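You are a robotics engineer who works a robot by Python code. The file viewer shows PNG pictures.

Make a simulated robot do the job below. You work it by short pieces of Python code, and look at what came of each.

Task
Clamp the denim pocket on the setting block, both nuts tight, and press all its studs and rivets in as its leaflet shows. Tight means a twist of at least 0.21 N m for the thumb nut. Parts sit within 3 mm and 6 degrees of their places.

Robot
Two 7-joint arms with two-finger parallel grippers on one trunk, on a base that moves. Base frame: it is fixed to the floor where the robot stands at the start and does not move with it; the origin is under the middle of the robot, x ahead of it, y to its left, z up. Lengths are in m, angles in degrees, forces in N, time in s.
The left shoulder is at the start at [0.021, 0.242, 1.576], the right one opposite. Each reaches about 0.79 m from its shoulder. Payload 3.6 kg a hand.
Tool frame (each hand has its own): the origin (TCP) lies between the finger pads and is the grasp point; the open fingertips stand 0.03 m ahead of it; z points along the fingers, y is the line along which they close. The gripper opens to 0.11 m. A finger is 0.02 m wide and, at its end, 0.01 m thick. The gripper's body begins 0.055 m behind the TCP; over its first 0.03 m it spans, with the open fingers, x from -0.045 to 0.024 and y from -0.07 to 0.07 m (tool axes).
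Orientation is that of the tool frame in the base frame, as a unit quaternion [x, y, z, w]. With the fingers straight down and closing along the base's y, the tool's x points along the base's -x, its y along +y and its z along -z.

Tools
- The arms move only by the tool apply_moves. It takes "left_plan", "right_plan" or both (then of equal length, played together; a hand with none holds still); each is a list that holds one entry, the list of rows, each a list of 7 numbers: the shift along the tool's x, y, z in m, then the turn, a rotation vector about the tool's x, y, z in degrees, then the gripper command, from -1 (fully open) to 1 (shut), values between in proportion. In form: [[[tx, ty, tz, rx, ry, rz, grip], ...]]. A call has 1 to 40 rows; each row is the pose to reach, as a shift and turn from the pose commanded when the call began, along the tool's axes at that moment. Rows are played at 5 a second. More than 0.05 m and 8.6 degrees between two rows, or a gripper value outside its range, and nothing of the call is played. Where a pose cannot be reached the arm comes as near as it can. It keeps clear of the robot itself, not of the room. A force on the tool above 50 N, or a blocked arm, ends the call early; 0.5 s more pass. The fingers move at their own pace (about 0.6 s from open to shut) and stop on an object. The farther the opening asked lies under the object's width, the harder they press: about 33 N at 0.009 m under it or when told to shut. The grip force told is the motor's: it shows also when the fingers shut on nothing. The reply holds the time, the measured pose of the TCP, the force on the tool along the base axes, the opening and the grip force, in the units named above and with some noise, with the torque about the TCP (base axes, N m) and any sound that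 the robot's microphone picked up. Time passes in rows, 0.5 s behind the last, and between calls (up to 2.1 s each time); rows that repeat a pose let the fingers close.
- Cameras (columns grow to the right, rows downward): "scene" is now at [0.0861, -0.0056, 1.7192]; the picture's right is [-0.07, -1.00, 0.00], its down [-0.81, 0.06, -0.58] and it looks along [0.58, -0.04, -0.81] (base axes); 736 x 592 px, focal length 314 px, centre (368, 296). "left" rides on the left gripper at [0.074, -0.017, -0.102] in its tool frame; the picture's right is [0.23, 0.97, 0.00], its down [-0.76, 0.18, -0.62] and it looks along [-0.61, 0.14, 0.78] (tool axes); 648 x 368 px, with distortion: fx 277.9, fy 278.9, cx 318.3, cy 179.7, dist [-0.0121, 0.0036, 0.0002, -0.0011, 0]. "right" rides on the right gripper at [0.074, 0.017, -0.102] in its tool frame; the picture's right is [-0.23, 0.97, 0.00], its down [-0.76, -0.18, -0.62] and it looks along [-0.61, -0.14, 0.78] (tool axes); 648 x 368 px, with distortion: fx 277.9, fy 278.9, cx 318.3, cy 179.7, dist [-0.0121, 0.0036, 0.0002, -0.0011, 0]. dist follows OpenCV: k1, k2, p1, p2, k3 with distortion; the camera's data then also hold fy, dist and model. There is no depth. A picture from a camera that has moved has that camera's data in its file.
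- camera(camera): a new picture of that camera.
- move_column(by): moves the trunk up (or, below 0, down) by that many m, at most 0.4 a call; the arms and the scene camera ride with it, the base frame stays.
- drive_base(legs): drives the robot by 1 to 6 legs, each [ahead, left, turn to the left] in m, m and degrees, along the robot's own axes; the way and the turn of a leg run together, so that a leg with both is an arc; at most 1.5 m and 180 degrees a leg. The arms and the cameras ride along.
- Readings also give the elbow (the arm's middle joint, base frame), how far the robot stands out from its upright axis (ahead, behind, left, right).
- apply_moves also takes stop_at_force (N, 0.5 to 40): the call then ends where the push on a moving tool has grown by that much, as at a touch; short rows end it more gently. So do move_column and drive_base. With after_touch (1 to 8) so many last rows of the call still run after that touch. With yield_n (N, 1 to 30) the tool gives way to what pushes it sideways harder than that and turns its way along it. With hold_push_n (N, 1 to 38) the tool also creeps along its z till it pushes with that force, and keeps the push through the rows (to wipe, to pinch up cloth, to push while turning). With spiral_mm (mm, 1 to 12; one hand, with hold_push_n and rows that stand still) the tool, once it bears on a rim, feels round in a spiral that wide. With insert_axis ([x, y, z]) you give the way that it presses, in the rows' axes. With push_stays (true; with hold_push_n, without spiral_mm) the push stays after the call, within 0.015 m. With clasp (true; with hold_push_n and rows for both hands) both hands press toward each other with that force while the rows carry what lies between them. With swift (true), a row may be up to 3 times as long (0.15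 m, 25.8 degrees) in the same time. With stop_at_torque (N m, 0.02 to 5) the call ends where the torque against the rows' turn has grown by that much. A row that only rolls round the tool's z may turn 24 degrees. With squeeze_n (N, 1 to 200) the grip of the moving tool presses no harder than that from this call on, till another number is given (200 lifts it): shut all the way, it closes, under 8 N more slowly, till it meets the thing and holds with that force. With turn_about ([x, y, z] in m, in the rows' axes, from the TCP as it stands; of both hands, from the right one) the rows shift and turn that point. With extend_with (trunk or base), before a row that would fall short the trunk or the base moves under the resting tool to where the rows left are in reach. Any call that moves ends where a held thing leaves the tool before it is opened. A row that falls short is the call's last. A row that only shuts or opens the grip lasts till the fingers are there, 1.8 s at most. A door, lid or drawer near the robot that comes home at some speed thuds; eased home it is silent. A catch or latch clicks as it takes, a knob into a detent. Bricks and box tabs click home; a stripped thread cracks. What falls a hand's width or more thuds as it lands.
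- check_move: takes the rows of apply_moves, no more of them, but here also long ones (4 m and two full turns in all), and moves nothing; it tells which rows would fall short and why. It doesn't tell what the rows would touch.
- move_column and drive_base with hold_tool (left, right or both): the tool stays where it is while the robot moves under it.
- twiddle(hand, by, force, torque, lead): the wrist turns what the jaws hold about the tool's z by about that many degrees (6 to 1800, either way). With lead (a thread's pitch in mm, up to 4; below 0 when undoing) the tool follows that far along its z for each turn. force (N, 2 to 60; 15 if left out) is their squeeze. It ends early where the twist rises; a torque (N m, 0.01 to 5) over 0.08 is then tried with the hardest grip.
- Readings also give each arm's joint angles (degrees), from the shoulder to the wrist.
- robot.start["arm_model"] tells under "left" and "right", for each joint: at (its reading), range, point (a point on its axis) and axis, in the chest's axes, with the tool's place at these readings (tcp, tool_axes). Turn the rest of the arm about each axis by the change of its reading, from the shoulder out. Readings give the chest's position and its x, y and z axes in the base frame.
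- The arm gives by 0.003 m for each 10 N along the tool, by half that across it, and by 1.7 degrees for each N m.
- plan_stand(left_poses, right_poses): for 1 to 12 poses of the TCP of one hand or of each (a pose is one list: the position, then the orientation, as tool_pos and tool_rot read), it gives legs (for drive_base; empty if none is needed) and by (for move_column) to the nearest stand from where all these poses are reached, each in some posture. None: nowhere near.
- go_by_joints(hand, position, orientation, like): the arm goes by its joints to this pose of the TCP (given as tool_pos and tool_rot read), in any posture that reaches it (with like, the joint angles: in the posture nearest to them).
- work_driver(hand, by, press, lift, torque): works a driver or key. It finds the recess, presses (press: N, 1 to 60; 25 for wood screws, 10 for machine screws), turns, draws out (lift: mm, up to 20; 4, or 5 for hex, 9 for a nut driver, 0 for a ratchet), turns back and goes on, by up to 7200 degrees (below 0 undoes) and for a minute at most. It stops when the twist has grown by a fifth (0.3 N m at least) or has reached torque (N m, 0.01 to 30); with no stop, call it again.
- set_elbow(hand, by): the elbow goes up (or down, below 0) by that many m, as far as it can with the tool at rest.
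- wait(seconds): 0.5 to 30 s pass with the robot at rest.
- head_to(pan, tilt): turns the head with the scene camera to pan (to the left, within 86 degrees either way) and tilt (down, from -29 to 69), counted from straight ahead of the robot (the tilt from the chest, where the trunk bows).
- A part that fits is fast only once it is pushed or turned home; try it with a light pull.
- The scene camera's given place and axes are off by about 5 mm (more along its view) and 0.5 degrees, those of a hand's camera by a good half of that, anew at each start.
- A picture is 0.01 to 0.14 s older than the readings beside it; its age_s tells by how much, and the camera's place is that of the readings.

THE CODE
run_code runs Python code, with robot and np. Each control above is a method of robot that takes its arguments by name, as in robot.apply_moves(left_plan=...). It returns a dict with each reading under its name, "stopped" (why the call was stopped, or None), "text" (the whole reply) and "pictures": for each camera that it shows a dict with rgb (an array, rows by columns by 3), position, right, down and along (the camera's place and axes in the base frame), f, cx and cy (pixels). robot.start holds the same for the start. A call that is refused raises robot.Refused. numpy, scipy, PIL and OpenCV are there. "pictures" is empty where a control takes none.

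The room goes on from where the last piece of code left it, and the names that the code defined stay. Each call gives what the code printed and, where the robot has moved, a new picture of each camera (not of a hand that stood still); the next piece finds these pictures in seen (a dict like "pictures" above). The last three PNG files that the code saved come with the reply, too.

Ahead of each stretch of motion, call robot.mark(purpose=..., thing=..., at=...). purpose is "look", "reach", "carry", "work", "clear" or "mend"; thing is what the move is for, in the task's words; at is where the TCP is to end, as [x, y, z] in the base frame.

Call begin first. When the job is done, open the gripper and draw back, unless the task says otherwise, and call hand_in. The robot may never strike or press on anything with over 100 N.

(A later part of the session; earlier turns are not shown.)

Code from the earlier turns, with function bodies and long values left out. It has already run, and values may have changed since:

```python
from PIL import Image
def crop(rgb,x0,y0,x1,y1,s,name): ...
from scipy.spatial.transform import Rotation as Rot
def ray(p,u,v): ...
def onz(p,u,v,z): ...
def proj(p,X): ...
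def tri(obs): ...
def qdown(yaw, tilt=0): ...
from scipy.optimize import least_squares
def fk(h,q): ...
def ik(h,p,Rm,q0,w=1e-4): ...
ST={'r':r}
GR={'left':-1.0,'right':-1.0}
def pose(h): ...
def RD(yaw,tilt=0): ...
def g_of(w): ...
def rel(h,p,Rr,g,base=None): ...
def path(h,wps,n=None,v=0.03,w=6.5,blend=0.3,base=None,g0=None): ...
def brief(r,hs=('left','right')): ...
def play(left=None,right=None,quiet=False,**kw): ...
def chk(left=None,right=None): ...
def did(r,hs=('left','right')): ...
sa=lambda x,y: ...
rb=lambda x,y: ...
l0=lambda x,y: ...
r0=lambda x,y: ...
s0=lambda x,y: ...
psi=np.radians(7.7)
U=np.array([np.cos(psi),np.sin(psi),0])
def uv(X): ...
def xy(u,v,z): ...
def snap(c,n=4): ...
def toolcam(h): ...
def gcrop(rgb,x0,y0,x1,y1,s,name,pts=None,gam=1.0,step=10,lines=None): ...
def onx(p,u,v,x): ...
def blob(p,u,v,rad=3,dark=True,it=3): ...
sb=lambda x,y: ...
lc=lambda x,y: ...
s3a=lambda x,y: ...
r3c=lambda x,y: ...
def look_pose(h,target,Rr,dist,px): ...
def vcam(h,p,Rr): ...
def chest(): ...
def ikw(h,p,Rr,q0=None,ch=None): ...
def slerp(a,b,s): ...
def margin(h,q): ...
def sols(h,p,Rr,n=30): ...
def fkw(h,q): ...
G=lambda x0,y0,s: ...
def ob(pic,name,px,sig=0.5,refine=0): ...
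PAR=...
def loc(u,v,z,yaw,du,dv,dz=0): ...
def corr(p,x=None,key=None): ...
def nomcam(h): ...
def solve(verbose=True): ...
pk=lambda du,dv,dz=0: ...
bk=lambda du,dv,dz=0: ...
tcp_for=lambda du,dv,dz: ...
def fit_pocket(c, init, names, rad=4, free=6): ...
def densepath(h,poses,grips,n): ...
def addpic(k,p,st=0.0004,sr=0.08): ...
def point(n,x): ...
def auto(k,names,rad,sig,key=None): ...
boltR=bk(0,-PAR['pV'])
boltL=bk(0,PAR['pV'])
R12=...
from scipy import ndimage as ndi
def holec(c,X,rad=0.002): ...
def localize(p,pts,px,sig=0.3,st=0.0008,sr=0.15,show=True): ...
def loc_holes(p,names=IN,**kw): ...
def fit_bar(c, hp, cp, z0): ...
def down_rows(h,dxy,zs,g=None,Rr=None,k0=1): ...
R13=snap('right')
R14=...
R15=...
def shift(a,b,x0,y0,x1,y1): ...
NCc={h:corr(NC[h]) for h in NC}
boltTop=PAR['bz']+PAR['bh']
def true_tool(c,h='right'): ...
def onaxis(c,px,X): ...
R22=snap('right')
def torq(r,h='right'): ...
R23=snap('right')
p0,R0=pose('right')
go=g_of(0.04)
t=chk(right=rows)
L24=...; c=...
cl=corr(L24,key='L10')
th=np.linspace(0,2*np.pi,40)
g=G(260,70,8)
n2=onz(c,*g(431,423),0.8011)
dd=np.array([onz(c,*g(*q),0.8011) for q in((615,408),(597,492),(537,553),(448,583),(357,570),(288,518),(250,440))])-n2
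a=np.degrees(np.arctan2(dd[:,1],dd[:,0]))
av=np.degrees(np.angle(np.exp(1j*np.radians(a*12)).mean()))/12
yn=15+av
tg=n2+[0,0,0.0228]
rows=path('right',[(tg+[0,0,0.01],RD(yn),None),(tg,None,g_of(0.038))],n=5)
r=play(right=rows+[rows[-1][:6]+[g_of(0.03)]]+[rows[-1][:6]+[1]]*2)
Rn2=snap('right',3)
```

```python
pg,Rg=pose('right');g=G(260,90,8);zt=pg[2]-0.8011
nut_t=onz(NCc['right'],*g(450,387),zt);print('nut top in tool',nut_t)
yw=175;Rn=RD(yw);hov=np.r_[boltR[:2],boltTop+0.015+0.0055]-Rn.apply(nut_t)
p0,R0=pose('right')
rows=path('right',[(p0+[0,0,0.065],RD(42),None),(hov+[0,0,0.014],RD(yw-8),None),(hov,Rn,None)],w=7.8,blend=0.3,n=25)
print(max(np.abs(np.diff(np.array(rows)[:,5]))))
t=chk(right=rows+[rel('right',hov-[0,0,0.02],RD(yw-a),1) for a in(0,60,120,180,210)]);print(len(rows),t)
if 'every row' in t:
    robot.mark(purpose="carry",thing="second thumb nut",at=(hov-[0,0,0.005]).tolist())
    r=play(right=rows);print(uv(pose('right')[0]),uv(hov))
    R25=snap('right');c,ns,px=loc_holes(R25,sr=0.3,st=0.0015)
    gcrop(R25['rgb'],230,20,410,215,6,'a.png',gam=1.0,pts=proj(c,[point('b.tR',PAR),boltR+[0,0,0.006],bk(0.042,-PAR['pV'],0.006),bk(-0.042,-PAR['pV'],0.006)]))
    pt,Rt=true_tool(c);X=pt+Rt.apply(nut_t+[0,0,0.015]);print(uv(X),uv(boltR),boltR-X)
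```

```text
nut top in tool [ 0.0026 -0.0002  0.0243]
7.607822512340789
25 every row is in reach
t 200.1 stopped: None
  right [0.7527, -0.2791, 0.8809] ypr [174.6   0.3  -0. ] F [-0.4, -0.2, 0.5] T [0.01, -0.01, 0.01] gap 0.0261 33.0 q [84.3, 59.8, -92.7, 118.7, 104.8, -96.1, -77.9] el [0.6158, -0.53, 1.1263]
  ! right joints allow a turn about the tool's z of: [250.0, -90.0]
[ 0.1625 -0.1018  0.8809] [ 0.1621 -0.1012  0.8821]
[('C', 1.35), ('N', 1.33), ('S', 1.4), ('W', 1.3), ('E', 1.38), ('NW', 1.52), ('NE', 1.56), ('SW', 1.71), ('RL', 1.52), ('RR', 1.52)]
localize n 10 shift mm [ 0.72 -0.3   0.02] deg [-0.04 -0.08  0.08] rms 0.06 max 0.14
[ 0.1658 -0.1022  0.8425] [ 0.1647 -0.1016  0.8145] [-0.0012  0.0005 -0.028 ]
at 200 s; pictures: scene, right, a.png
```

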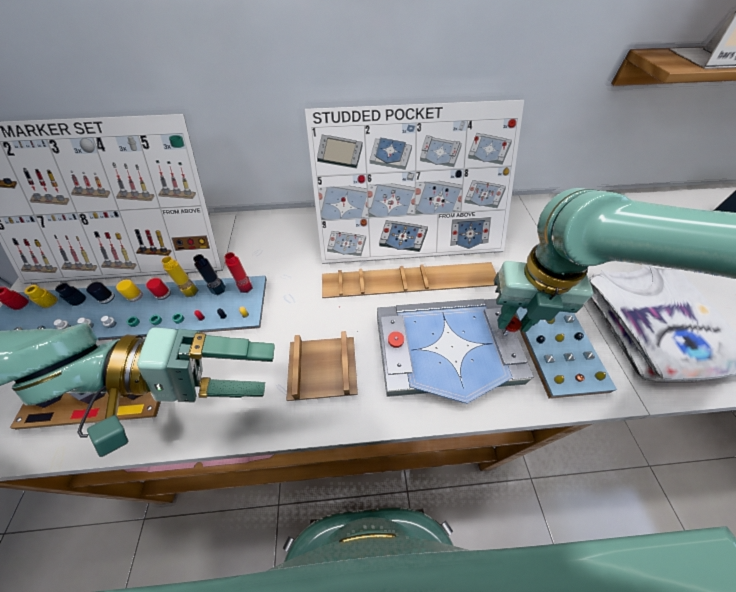

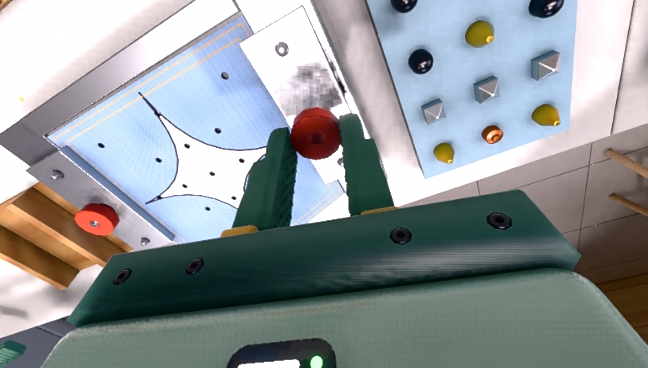

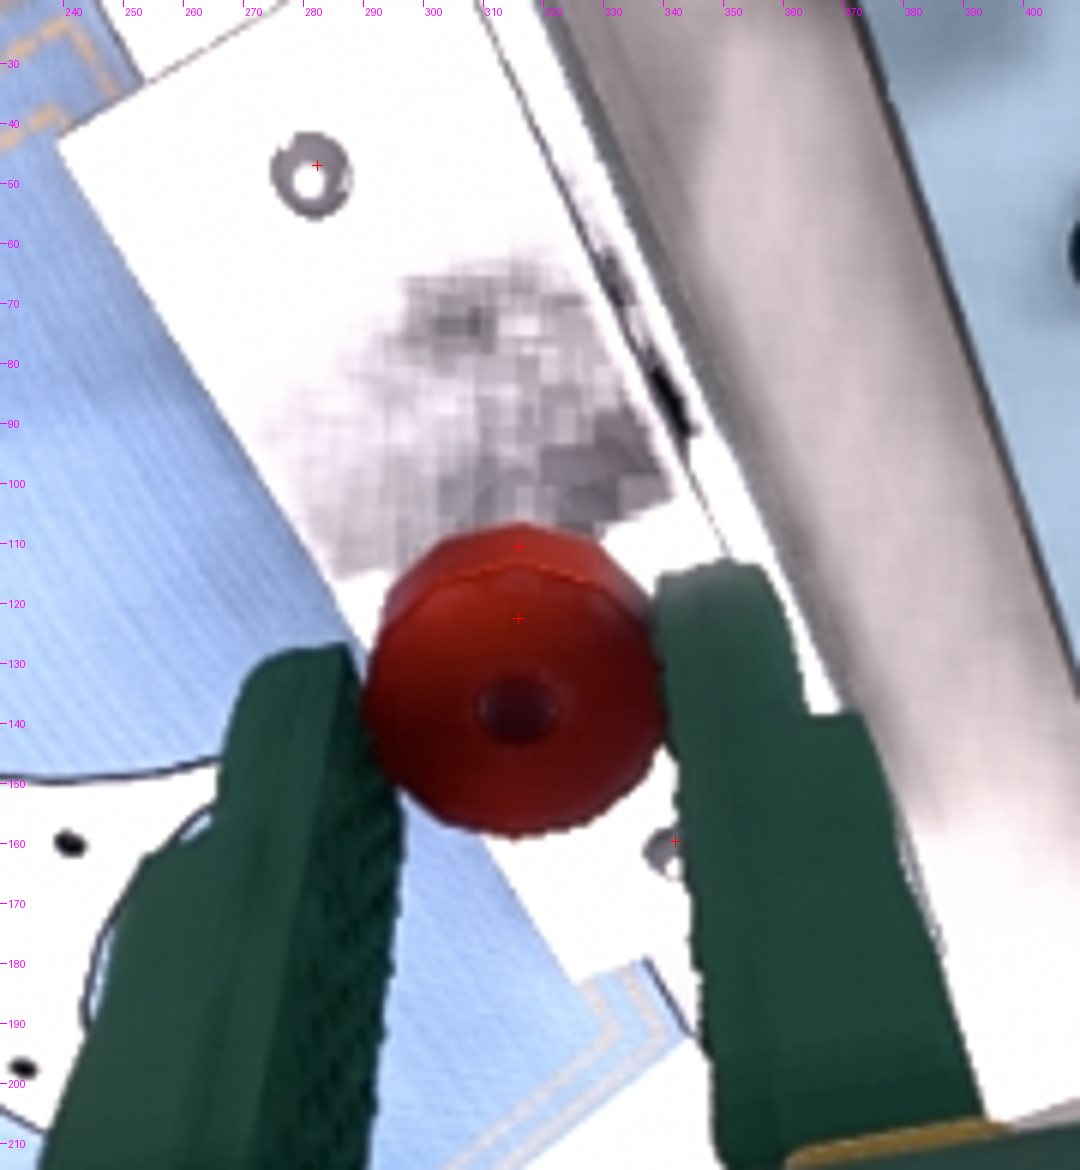

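```python
d=boltR-0.0004*U-X
z0=pose('right')[0][2]
r=play(right=down_rows('right',d,[0.0005,0.002,0.004,0.005,0.006,0.007,0.009,0.011,0.013,0.015,0.017,0.0185,0.02]),stop_at_force=3)
print(uv(pose('right')[0]),'down',z0-pose('right')[0][2])
R26=snap('right');c,ns,px=loc_holes(R26,sr=0.3,st=0.0015);pt,Rt=true_tool(c);print('nut bottom',uv(pt+Rt.apply(nut_t+[0,0,0.015])))
```

```text
t 203.1 stopped: stopped in row 12 (right hand): the force on the tool changed by as much as was asked; the commanded pose now lies on the row's line, as far along as the tool got
  right [0.7512, -0.2784, 0.8655] ypr [174.5   0.2   0.1] F [-1.1, 0.2, -2.4] T [0.0, 0.06, 0.02] gap 0.0261 33.3 q [82.0, 59.1, -93.0, 117.6, 101.9, -94.1, -78.6] el [0.6201, -0.526, 1.1192]
  ! right joints allow a turn about the tool's z of: [250.0, -90.0]
  ! stopped in row 12 (right hand): the force on the tool changed by as much as was asked; the commanded pose now lies on the row's line, as far along as the tool got
[ 0.1611 -0.1009  0.8655] down 0.01539999999999997
[('C', 1.36), ('N', 1.39), ('S', 1.36), ('W', 1.45), ('E', 1.46), ('NW', 1.53), ('NE', 1.5), ('SW', 1.46), ('RL', 1.59), ('RR', 1.52)]
localize n 10 shift mm [ 1.25 -0.01 -0.31] deg [-0.06 -0.19 -0.01] rms 0.06 max 0.13
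nut bottom [ 0.1649 -0.1016  0.8257]
at 203 s; pictures: scene, right
```

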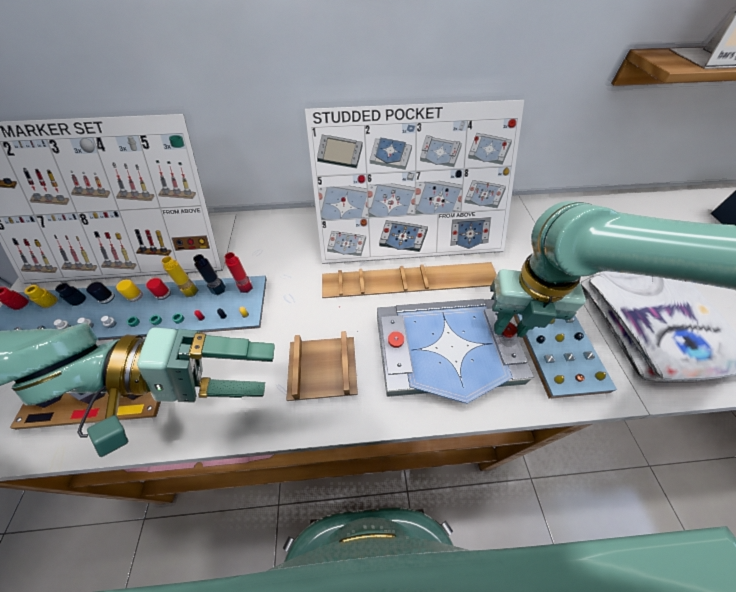

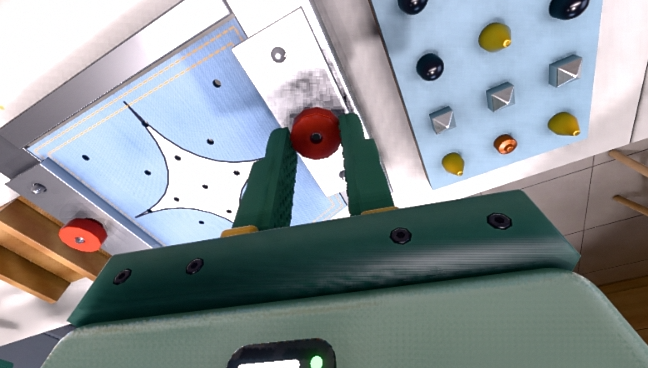

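```python
robot.mark(purpose="work",thing="second thumb nut",at=np.r_[boltR[:2],0.859].tolist())
z0=pose('right')[0][2];e=np.r_[nut_t[:2],0]
angs=[0,8,20,35,50,65,80,95,110,125,140,155,170,185,198,207,210]
rows=[list(map(float,np.r_[e-Rot.from_euler('z',a,degrees=True).apply(e),0,0,a,1])) for a in angs]
r=play(right=rows,hold_push_n=4,stop_at_torque=0.2)
print(uv(pose('right')[0]),'down',z0-pose('right')[0][2])
R27=snap('right');c,ns,px=loc_holes(R27,sr=0.3,st=0.0015);pt,Rt=true_tool(c);print('nut bottom',uv(pt+Rt.apply(nut_t+[0,0,0.015])))
gcrop(R27['rgb'],250,80,390,200,6,'a.png',pts=proj(NCc['right'],nut_t))
if r['stopped'] is None:
    go=g_of(0.035)
    rows=[[0,0,0,0,0,0,go]]+[[e[0]*k/7,e[1]*k/7,0.0015*k/7,0,0,-a,go] for k,a in enumerate((8,26,48,70,92,110,120),1)]
    r=play(right=rows)
    R28=snap('right');c,ns,px=loc_holes(R28,sr=0.3,st=0.0015);pt,Rt=true_tool(c);print('tool',uv(pt),uv(boltR))
```

```text
t 207.0 stopped: None
  right [0.7542, -0.2791, 0.8639] ypr [-34.9  -0.4  -0.2] F [-1.5, -4.7, 4.3] T [-0.07, 0.16, 0.02] gap 0.0261 32.7 q [88.8, 58.2, -101.1, 116.5, 102.1, -89.6, 129.6] el [0.625, -0.524, 1.1377]
  ! right joints allow a turn about the tool's z of: [40.0, -300.0]
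[ 0.164  -0.102   0.8639] down 0.0016000000000000458
[('NE', 1.48), ('RR', 1.44)]
localize n 2 shift mm [-0.56  0.33 -0.24] deg [0.02 0.05 0.13] rms 0.06 max 0.09
nut bottom [ 0.1648 -0.1014  0.8244]
t 210.5 stopped: None
  right [0.7532, -0.2768, 0.8608] ypr [85.1 -0.  -0.2] F [0.0, 0.7, 0.7] T [0.03, -0.02, 0.04] gap 0.0354 0.2 q [81.6, 58.6, -93.1, 116.6, 101.6, -93.7, 10.4] el [0.6198, -0.5251, 1.1173]
  ! right joints allow a turn about the tool's z of: [160.0, -180.0]
[('NE', 1.68), ('SE', 1.6), ('RR', 1.2)]
localize n 3 shift mm [ 0.45 -0.71 -0.86] deg [-0.11  0.12 -0.27] rms 0.07 max 0.15
tool [ 0.1656 -0.0996  0.8604] [ 0.1647 -0.1016  0.8145]
at 210 s; pictures: scene, right, a.png
```

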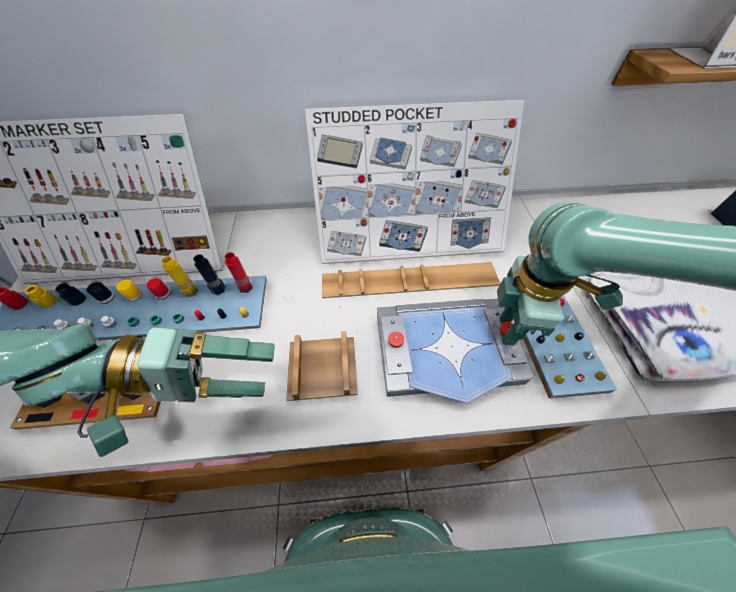

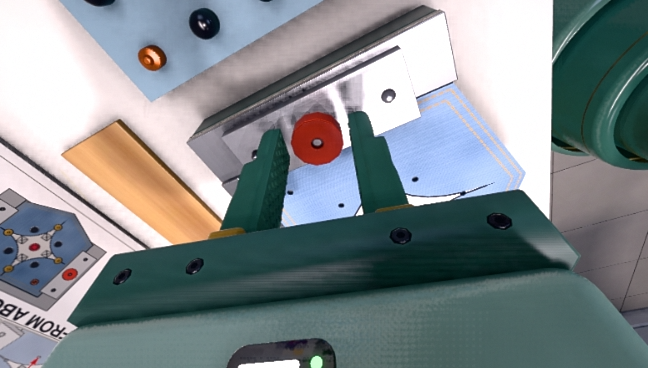

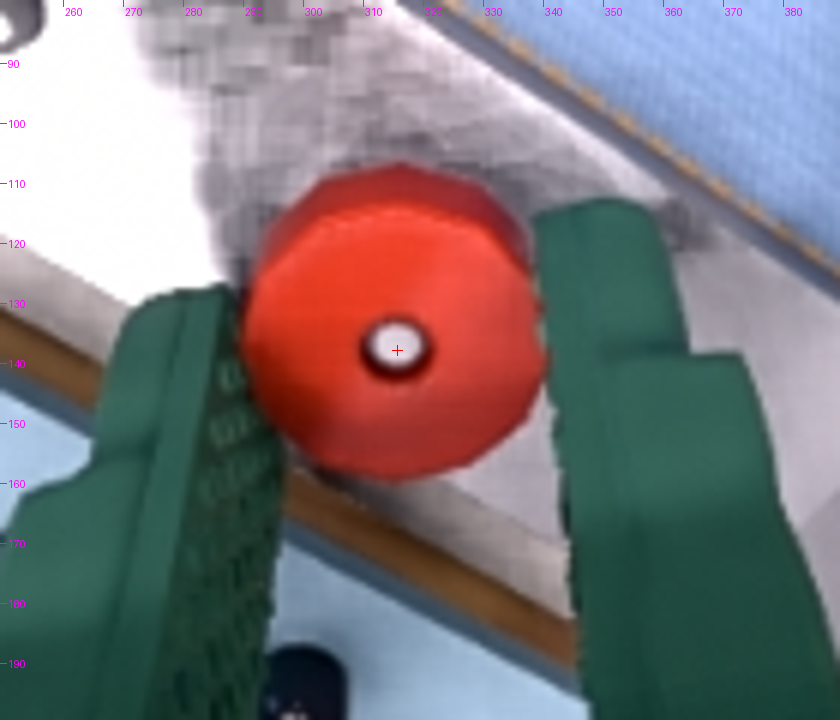

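```python
h=R28['rgb'].astype(float);m=(h[...,0]>1.8*h[...,1]+10)&(h[...,0]>90);m[:125]=0;m[175:]=0;m[:,:285]=0;m[:,350:]=0
lab,n=ndi.label(ndi.binary_fill_holes(m)&~m);cs=[(np.sum(lab==i),ndi.center_of_mass(lab==i)) for i in range(1,n+1)];print(cs)
cy_,cx_=max(cs)[1]
et=onz(NCc['right'],cx_,cy_,pt[2]-0.8400);print('nut in tool',et,'by holes',Rt.inv().apply(boltR-pt))
e2=(et+Rt.inv().apply(boltR-pt))/2
r=play(right=[[e2[0],e2[1],0,0,0,0,GR['right']]])
z0=pose('right')[0][2]
r=did(robot.twiddle(hand='right',by=1800,force=15,torque=0.3,lead=1.0),['right'])
if r['stopped'] is None:
    r=did(robot.twiddle(hand='right',by=900,force=15,torque=0.3,lead=1.0),['right'])
print('down',z0-pose('right')[0][2])
R29=snap('right');gcrop(R29['rgb'],250,80,390,200,6,'a.png')
```

```text
[(np.int64(92), (np.float64(143.2608695652174), np.float64(316.6195652173913)))]
nut in tool [0.0016 0.0001 0.0204] by holes [0.0019 0.0005 0.046 ]
t 210.9 stopped: None
  right [0.7532, -0.2799, 0.8601] ypr [84.9  0.1 -0.2] F [0.7, -0.4, -0.5] T [0.01, 0.0, -0.01] gap 0.0354 0.1 q [81.5, 59.0, -93.1, 116.8, 101.4, -93.5, 10.3] el [0.6178, -0.5261, 1.1196]
  ! right joints allow a turn about the tool's z of: [160.0, -180.0]
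t 278.3 stopped: None
  right [0.7538, -0.2781, 0.8574] ypr [-56.   -0.9  -0.4] F [-0.9, 0.3, -0.4] T [-0.03, 0.01, 0.02] gap 0.0416 0.0 q [75.2, 58.1, -86.0, 116.3, 101.3, -98.6, 153.0] el [0.6155, -0.526, 1.1027]
  ! fingers rolled: 1220.0
  ! strokes: 8
  base [0.3046, -0.0675, 7.6] chest [0.3601, -0.0616, 1.1779] [0.9796, 0.1269, -0.1557] out [0.48, 0.319, 0.591, 0.557] head [-4.2, 54.2] trunk [-0.291, 0.472]
t 313.8 stopped: the twist at the wrist rose to the torque asked for
  right [0.7535, -0.2789, 0.8562] ypr [22.5 -0.  -0.6] F [0.2, 0.2, -0.1] T [0.0, 0.0, 0.0] gap 0.0412 0.0 q [70.7, 58.1, -80.7, 116.5, 100.8, -100.8, 74.3] el [0.6089, -0.5276, 1.087]
  ! fingers rolled: 271.0
  ! strokes: 4
  ! stopped: the twist at the wrist rose to the torque asked for
  base [0.3046, -0.0675, 7.6] chest [0.36, -0.0616, 1.1779] [0.9796, 0.1269, -0.1557] out [0.472, 0.319, 0.591, 0.559] head [-4.2, 54.2] trunk [-0.291, 0.472]
down 0.0039000000000000146
at 314 s; pictures: scene, right, a.png
```

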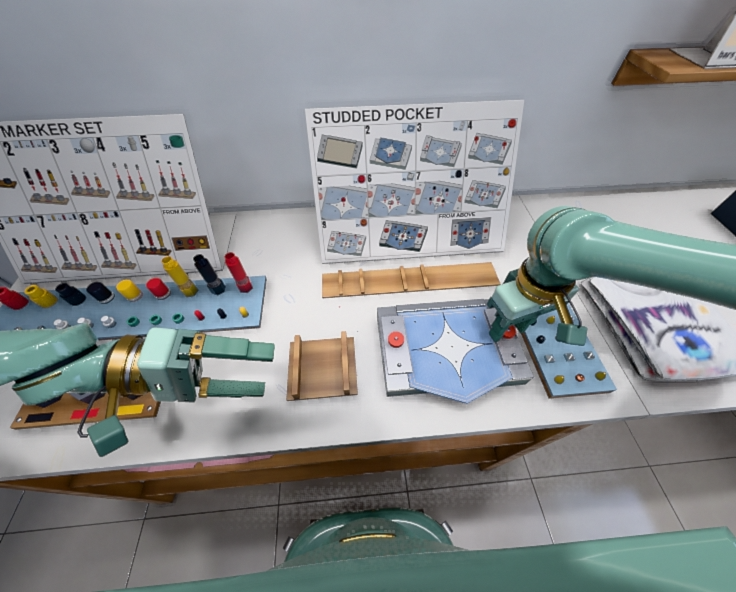

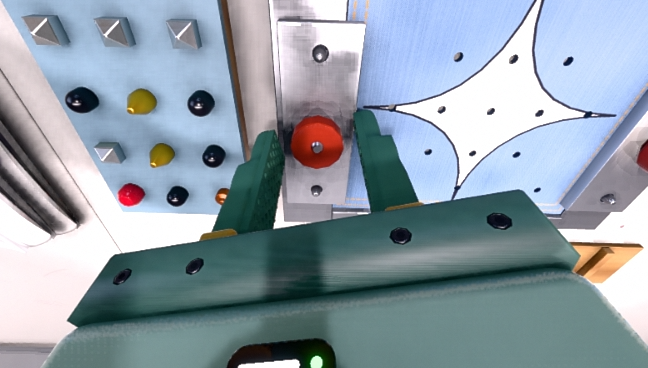

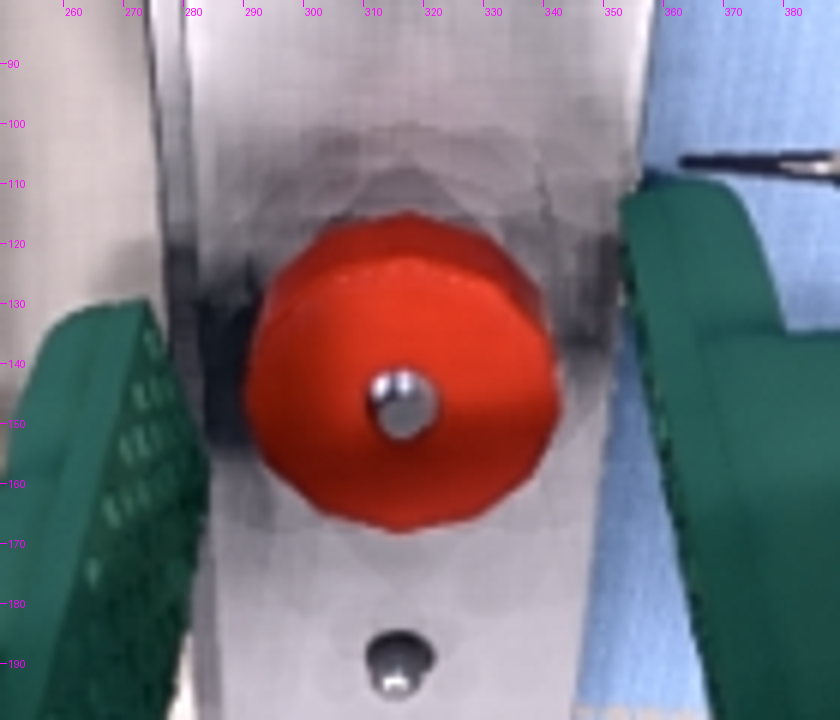

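```python
gcrop(R29['rgb'],10,0,250,220,5.5,'a.png',gam=0.9)
gcrop(R26['rgb'],380,0,620,200,5.5,'b.png',gam=0.9)
im=Image.fromarray(R14['rgb']).crop((0,100,160,340));im.resize((160*5,240*5),Image.LANCZOS).rotate(-55,expand=True,resample=Image.BICUBIC).save('c.png')
```

```text
at 314 s; pictures: a.png, b.png, c.png
```

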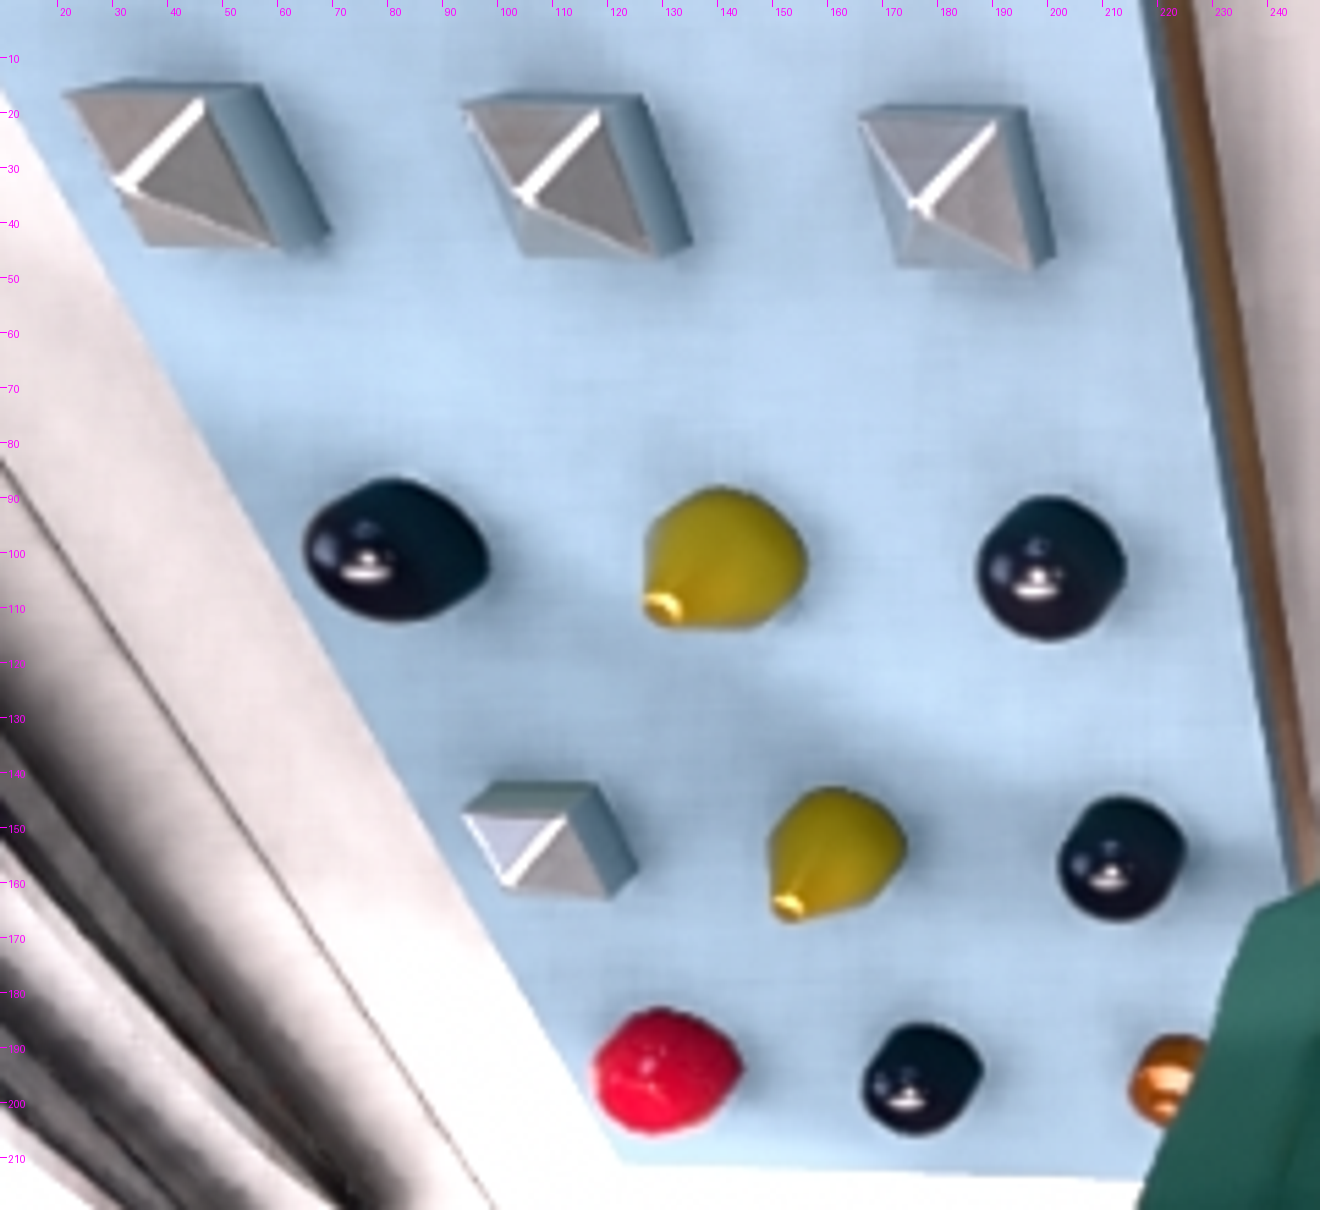

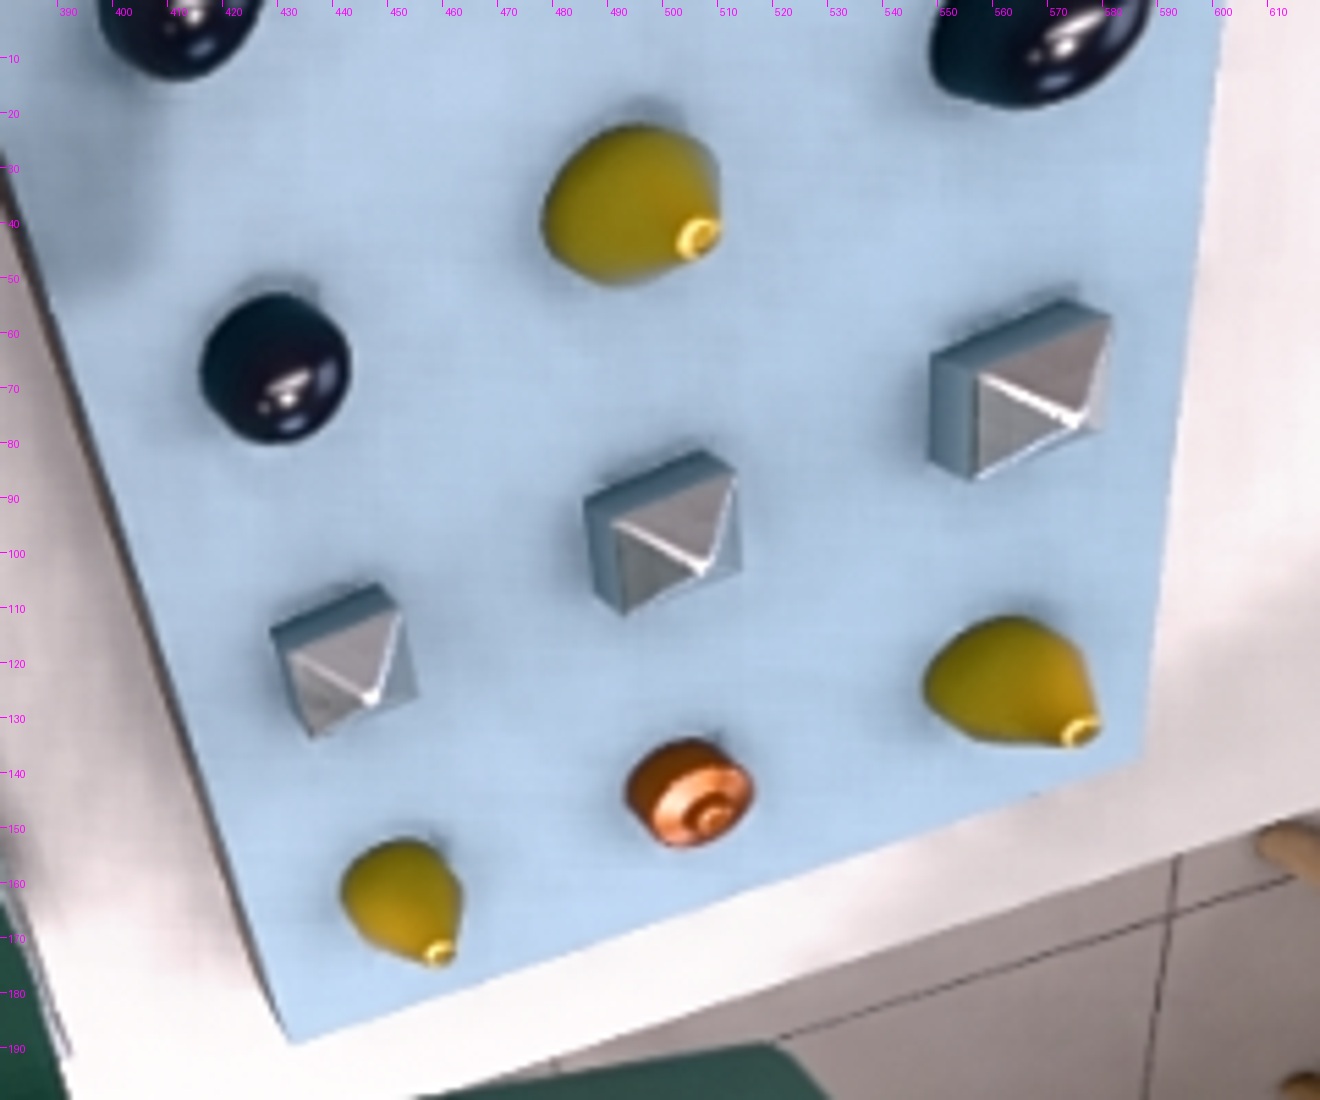

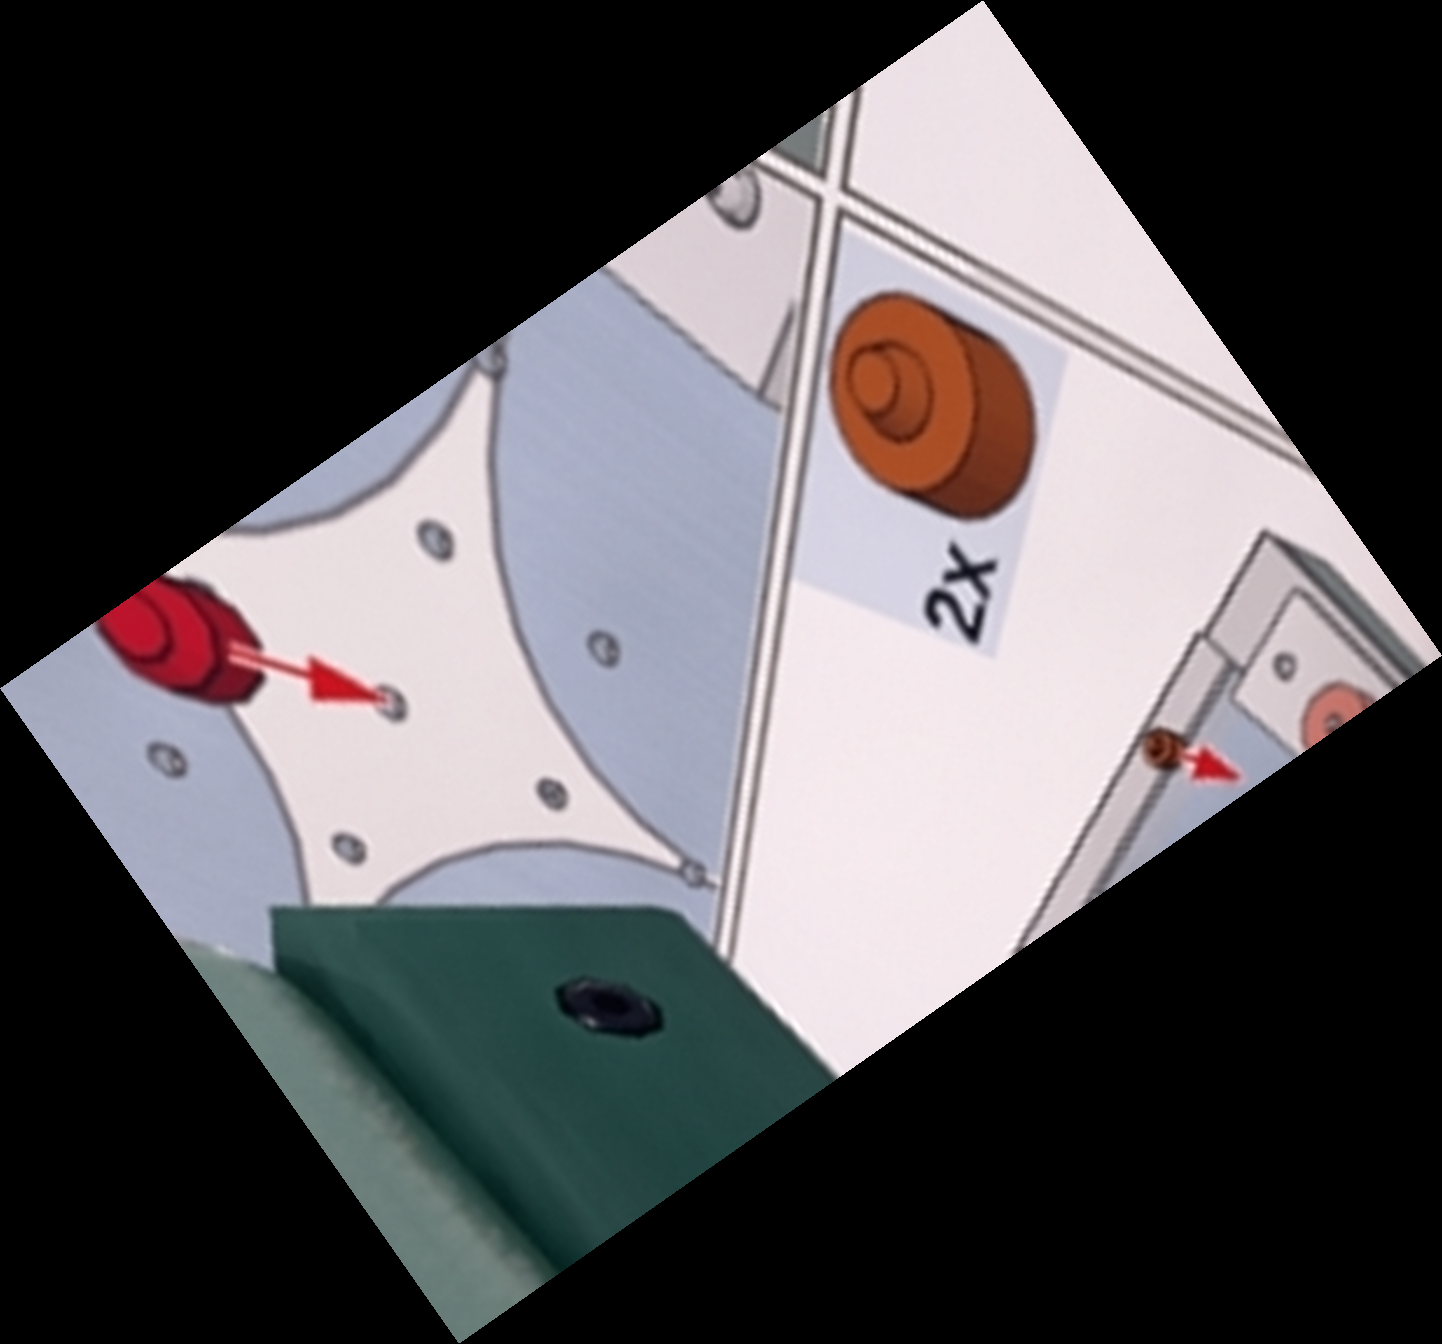

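```python
c29,_,_=loc_holes(R29,sr=0.3,st=0.0015);c26,_,_=loc_holes(R26,sr=0.3,st=0.0015)
ga=G(10,0,5.5);gb=G(380,0,5.5)
TO=[]
def add(c,g,i,j,d):
    for k,v in d.items():TO.append((c,i,j,k,np.array(g(*v))))
add(c29,ga,1,0,dict(A=(922,207),NR=(860,121),NL=(997,119),FL=(1033,270),FR=(897,267),NLb=(1026,105),FLb=(1056,255)))
add(c29,ga,1,1,dict(A=(524,196),NR=(461,105),NL=(600,106),FL=(655,259),FR=(524,256),NLb=(642,94),FLb=(692,243)))
add(c29,ga,1,2,dict(A=(124,183),NR=(63,95),NL=(204,96),FL=(281,248),FR=(146,245),NLb=(260,84),FLb=(331,233)))
add(c29,ga,3,2,dict(A=(507,882),NR=(463,811),NL=(567,815),FL=(611,899),NLb=(595,783),FLb=(637,868)))
add(c29,ga,2,1,dict(B=(662,611)));add(c29,ga,3,1,dict(B=(788,909)))
add(c26,gb,1,0,dict(A=(372,700),FL=(290,655),FR=(402,609),NL=(312,738),NR=(418,693),FLb=(270,632),FRb=(381,583)))
add(c26,gb,1,1,dict(A=(703,570),FL=(613,520),FR=(737,469),NL=(625,616),NR=(742,570),FLb=(583,497),FRb=(703,450),NLb=(596,593)))
add(c26,gb,1,2,dict(A=(1076,421),FL=(976,371),FR=(1112,316),NL=(974,480),FLb=(931,353),FRb=(1062,298),NLb=(927,460)))
add(c26,gb,2,1,dict(B=(698,238)));add(c26,gb,0,2,dict(B=(1079,733)));add(c26,gb,0,0,dict(B=(439,954)));add(c26,gb,0,1,dict(C=(713,820)))
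def tpt(x,i,j,k):
    tu,tv,tz,yaw,du,dv,w,hb,ha,hB,hC=x;a,b=(i-2)*du,(1-j)*dv
    if k=='0':d=(0,0,0)
    elif k in'ABC':d=(0,0,dict(A=ha,B=hB,C=hC)[k])
    else:d=(w if k[0]=='F' else -w,w if k[1]=='L' else -w,0 if len(k)==3 else hb)
    return loc(tu,tv,tz,yaw,a+d[0],b+d[1],d[2])
s=least_squares(lambda x:np.concatenate([proj(c,tpt(x,i,j,k))-px for c,i,j,k,px in TO]),[.14,-.2,.8,0,.036,.034,.006,.006,.012,.015,.008],x_scale=1e-3)
TX=s.x;print((TX*1000).round(2),np.sqrt((s.fun**2).mean()),np.abs(s.fun).max())
slot=lambda i,j:tpt(TX,i,j,'0')
YT=7.7+np.degrees(TX[3]);print(YT,7.7+np.degrees(PAR['qyaw']))
def ring(X,r,z,n=24):
    th=np.linspace(0,2*np.pi,n+1);return X+np.c_[r*np.cos(th),r*np.sin(th),z+0*th]
gcrop(R29['rgb'],50,70,250,220,7,'a.png',gam=0.8,lines=[proj(c29,ring(slot(i,j),0.007 if (i,j)==(4,2) else 0.006,z)) for i in(2,3,4) for j in range(3) for z in(0,0.006)])
gcrop(R26['rgb'],400,10,600,190,7,'b.png',gam=0.8,lines=[proj(c26,ring(slot(i,j),0.0055 if (i,j)==(0,1) else 0.006,z)) for i,j in((0,0),(0,1),(0,2),(2,0),(2,1)) for z in(0,0.006)])
```

```text
[('C', 1.31), ('N', 1.32), ('S', 1.38), ('W', 1.4), ('E', 1.41), ('NW', 1.57), ('NE', 1.56), ('SW', 1.47), ('SE', 1.52), ('RL', 1.58)]
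localize n 10 shift mm [ 1.28  0.42 -0.96] deg [-0.07  0.03 -0.15] rms 0.06 max 0.1
[('C', 1.36), ('N', 1.39), ('S', 1.36), ('W', 1.45), ('E', 1.46), ('NW', 1.53), ('NE', 1.5), ('SW', 1.46), ('RL', 1.59), ('RR', 1.52)]
localize n 10 shift mm [ 1.25 -0.01 -0.31] deg [-0.06 -0.19 -0.01] rms 0.06 max 0.13
[ 158.49 -208.51  797.76    6.97   38.01   36.1     6.37    6.73   12.45   16.74   10.11] 0.46610568447488177 1.331565917854391
8.09916066092883 7.947106007108514
at 314 s; pictures: a.png, b.png
```

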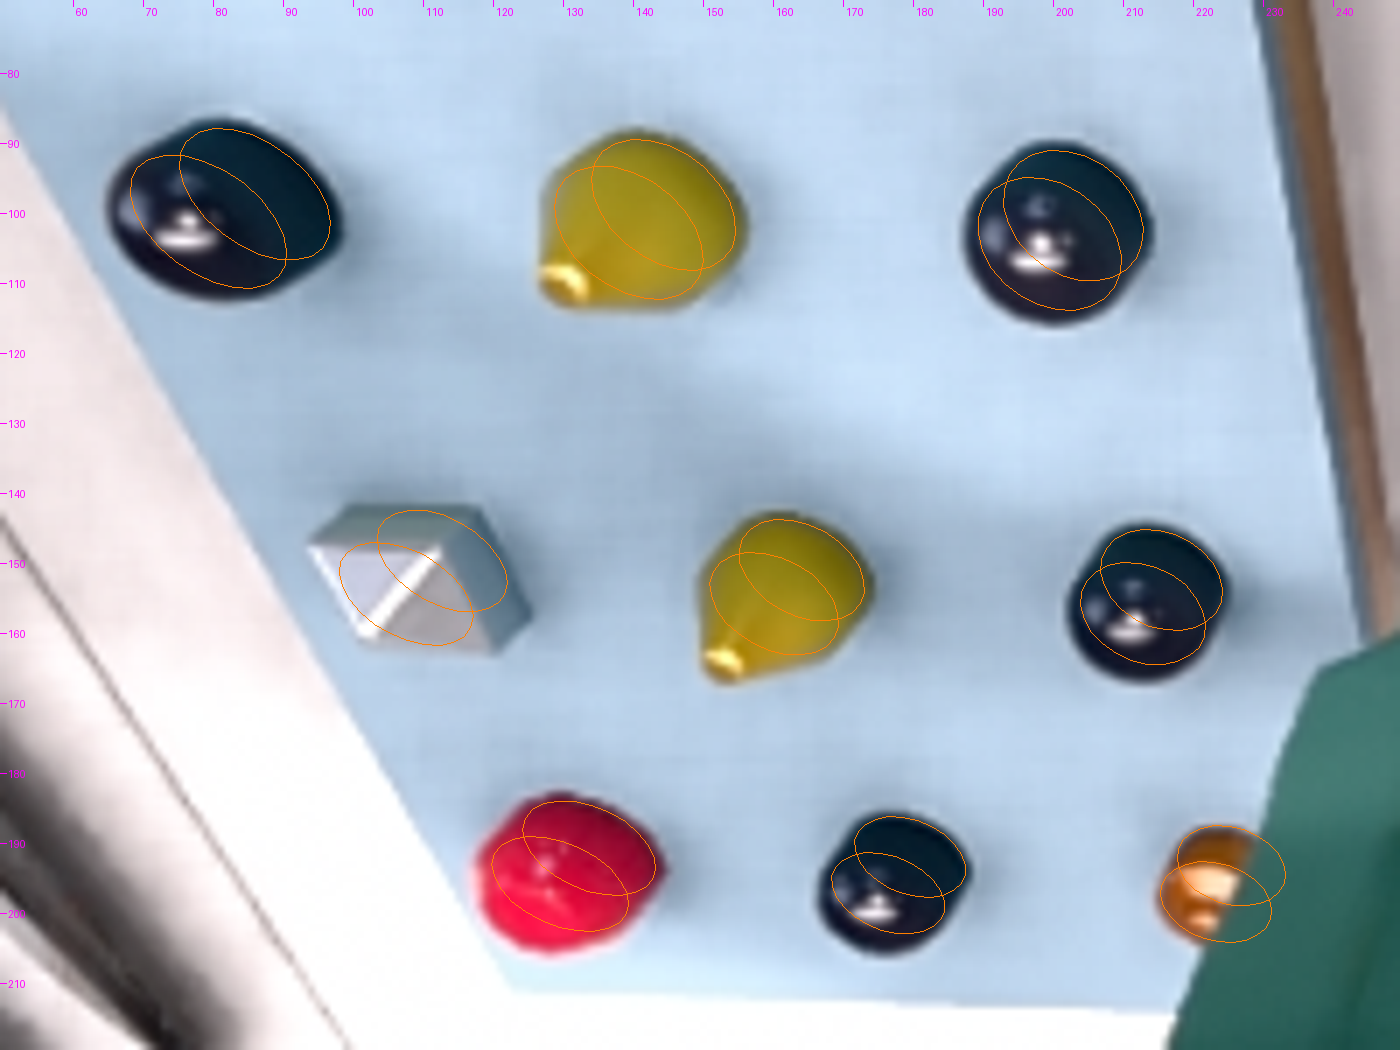

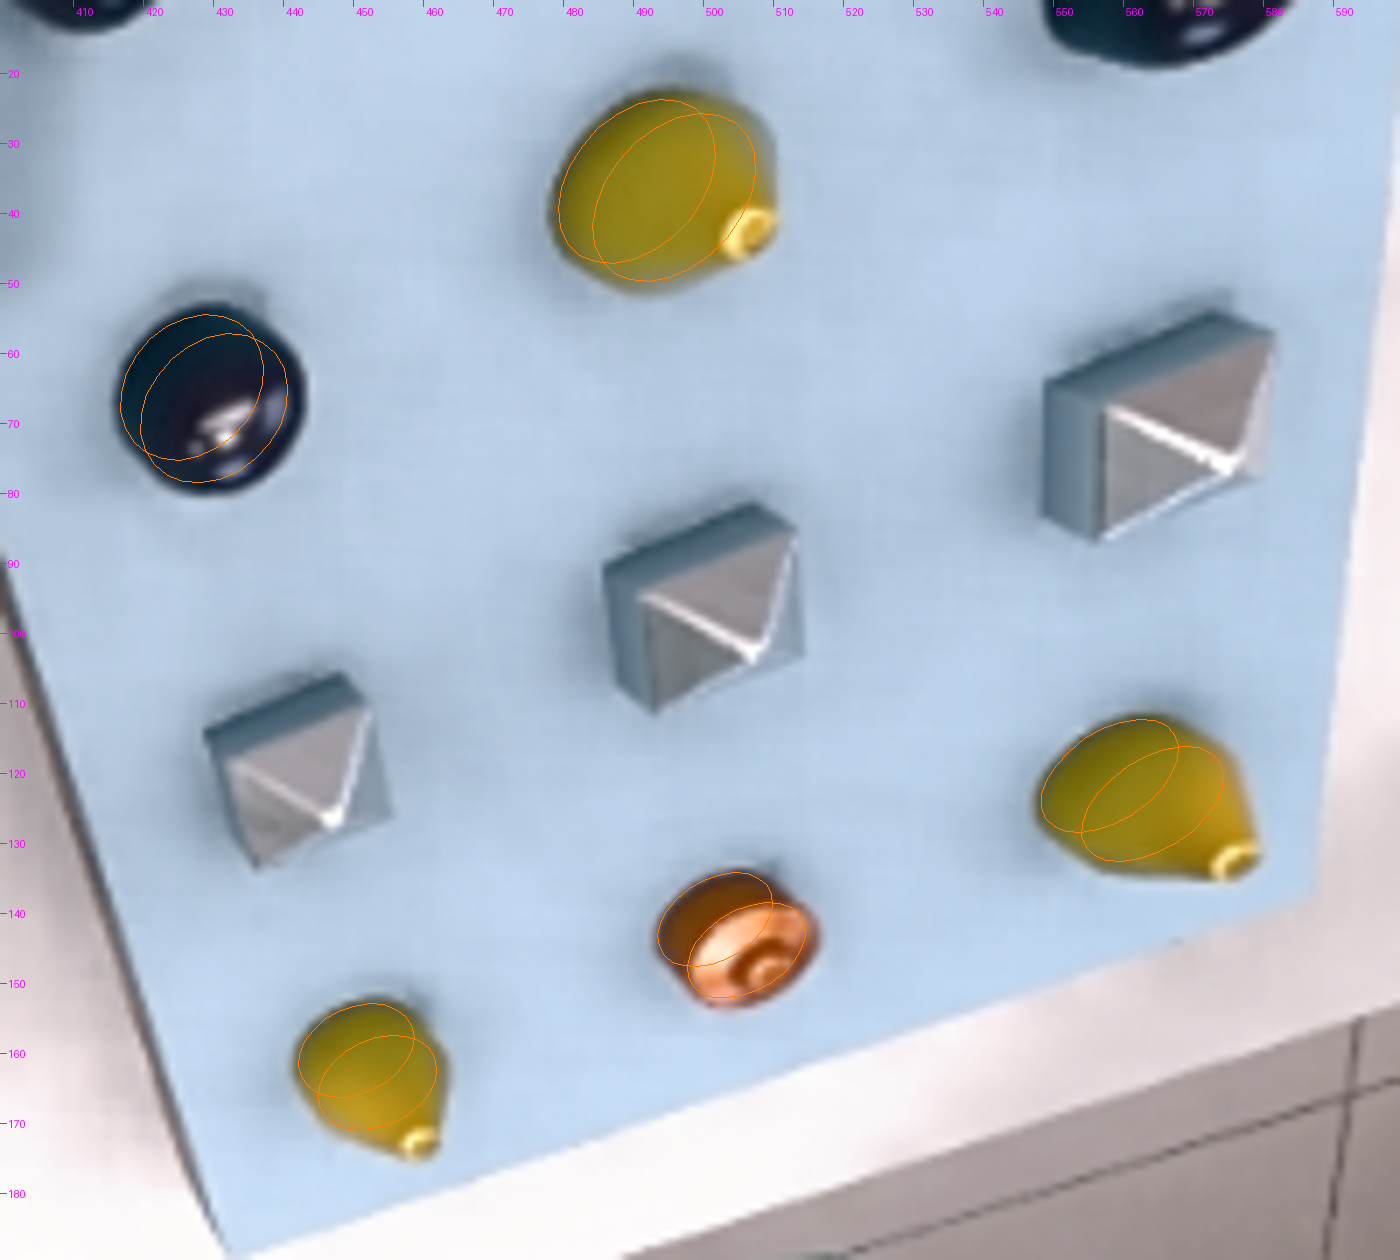

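```python
qk=lambda du,dv,dz=0:loc(PAR['qu'],PAR['qv'],PAR['qz'],PAR['qyaw'],du,dv,dz)
QA=psi+PAR['qyaw'];QU=np.array([np.cos(QA),np.sin(QA),0]);QV=np.array([-np.sin(QA),np.cos(QA),0]);Q0=qk(0,0)
def qw(a,b,z=0):return Q0+np.asarray(a)[...,None]*QU+np.asarray(b)[...,None]*QV+np.array([0,0,z])
def toq(X):d=np.array(X)-Q0;return np.array([d@QU,d@QV,d[2]])
def samp(c,X,img=None):
    px=np.atleast_2d(proj(c,X.reshape(-1,3)));g=(c['rgb'].astype(float).mean(2) if img is None else img)
    return ndi.map_coordinates(g,[px[:,1],px[:,0]],order=3 if img is None else 0,mode='nearest').reshape(X.shape[:-1])
views=[loc_holes(p,sr=0.3,st=0.0015,show=False)[0] for p in(R12,R13,R15,R22,R29)]
ds=np.arange(0.014,0.0505,0.001);tt=np.arange(0.0005,0.022,0.0001);cur=[]
for c in views:
    for sa_,sb_,sw in[(a,b,w) for a in(1,-1) for b in(1,-1) for w in(0,1)]:
        A,B=np.meshgrid(ds,tt,indexing='ij');X=qw(sa_*A,sb_*B) if not sw else qw(sb_*B,sa_*A)
        I=samp(c,X);I[(np.hypot(A-0.028,B)<0.003)]=255
        k=I.argmin(1);ok=(np.median(I,1)-I.min(1)>50)&(np.median(I,1)>110);cur.append(np.where(ok,tt[k],np.nan))
cur=np.array(cur);prof=np.nanmedian(cur,0);print(np.c_[ds,prof,np.nanmedian(np.abs(cur-prof),0)].T*1000)
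A,B=np.meshgrid(np.arange(0.08,-0.1,-0.0002),np.arange(0.09,-0.09,-0.0002),indexing='ij')
Image.fromarray(samp(views[3],qw(A,B)).clip(0,255).astype(np.uint8)).save('a.png')
```

```text
[('C', 1.38), ('N', 1.26), ('W', 1.43), ('E', 1.38), ('NW', 1.44), ('NE', 1.44), ('SE', 1.46), ('RL', 1.52)]
[('C', 1.32), ('N', 1.27), ('W', 1.27), ('E', 1.3), ('NW', 1.45), ('NE', 1.41), ('SE', 1.41), ('RL', 1.53)]
[('C', 1.52), ('N', 1.34), ('S', 1.57), ('W', 1.58), ('E', 1.54), ('NW', 1.59), ('NE', 1.62), ('SW', 1.55), ('SE', 1.55), ('RR', 1.56)]
[('C', 1.45), ('N', 1.31), ('S', 1.46), ('W', 1.42), ('E', 1.46), ('NW', 1.51), ('NE', 1.56), ('SW', 1.51), ('SE', 1.52), ('RR', 1.57)]
[('C', 1.31), ('N', 1.32), ('S', 1.38), ('W', 1.4), ('E', 1.41), ('NW', 1.57), ('NE', 1.56), ('SW', 1.47), ('SE', 1.52), ('RL', 1.58)]
[[14.   15.   16.   17.   18.   19.   20.   21.   22.   23.   24.   25.   26.   27.   28.   29.   30.   31.   32.   33.   34.   35.   36.   37.
  38.   39.   40.   41.   42.   43.   44.   45.   46.   47.   48.   49.   50.  ]
 [21.9  21.6  20.6  19.6  18.6  17.6  16.6  15.6  14.6  13.85 13.2  12.6  11.9  11.2  10.6   9.95  9.3   8.7   8.1   7.6   7.3   6.9   6.6   6.15
   5.8   5.4   5.1   4.7   4.3   3.9   3.6   3.4   3.2   3.    2.8   2.6   2.4 ]
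 [ 0.    0.1   0.1   0.1   0.1   0.1   0.1   0.1   0.1   0.05  0.1   0.1   0.1   0.1   0.1   0.05  0.1   0.1   0.1   0.1   0.1   0.1   0.1   0.15
   0.1   0.1   0.1   0.1   0.1   0.1   0.1   0.1   0.1   0.1   0.1   0.1   0.1 ]]
at 314 s; pictures: a.png
```

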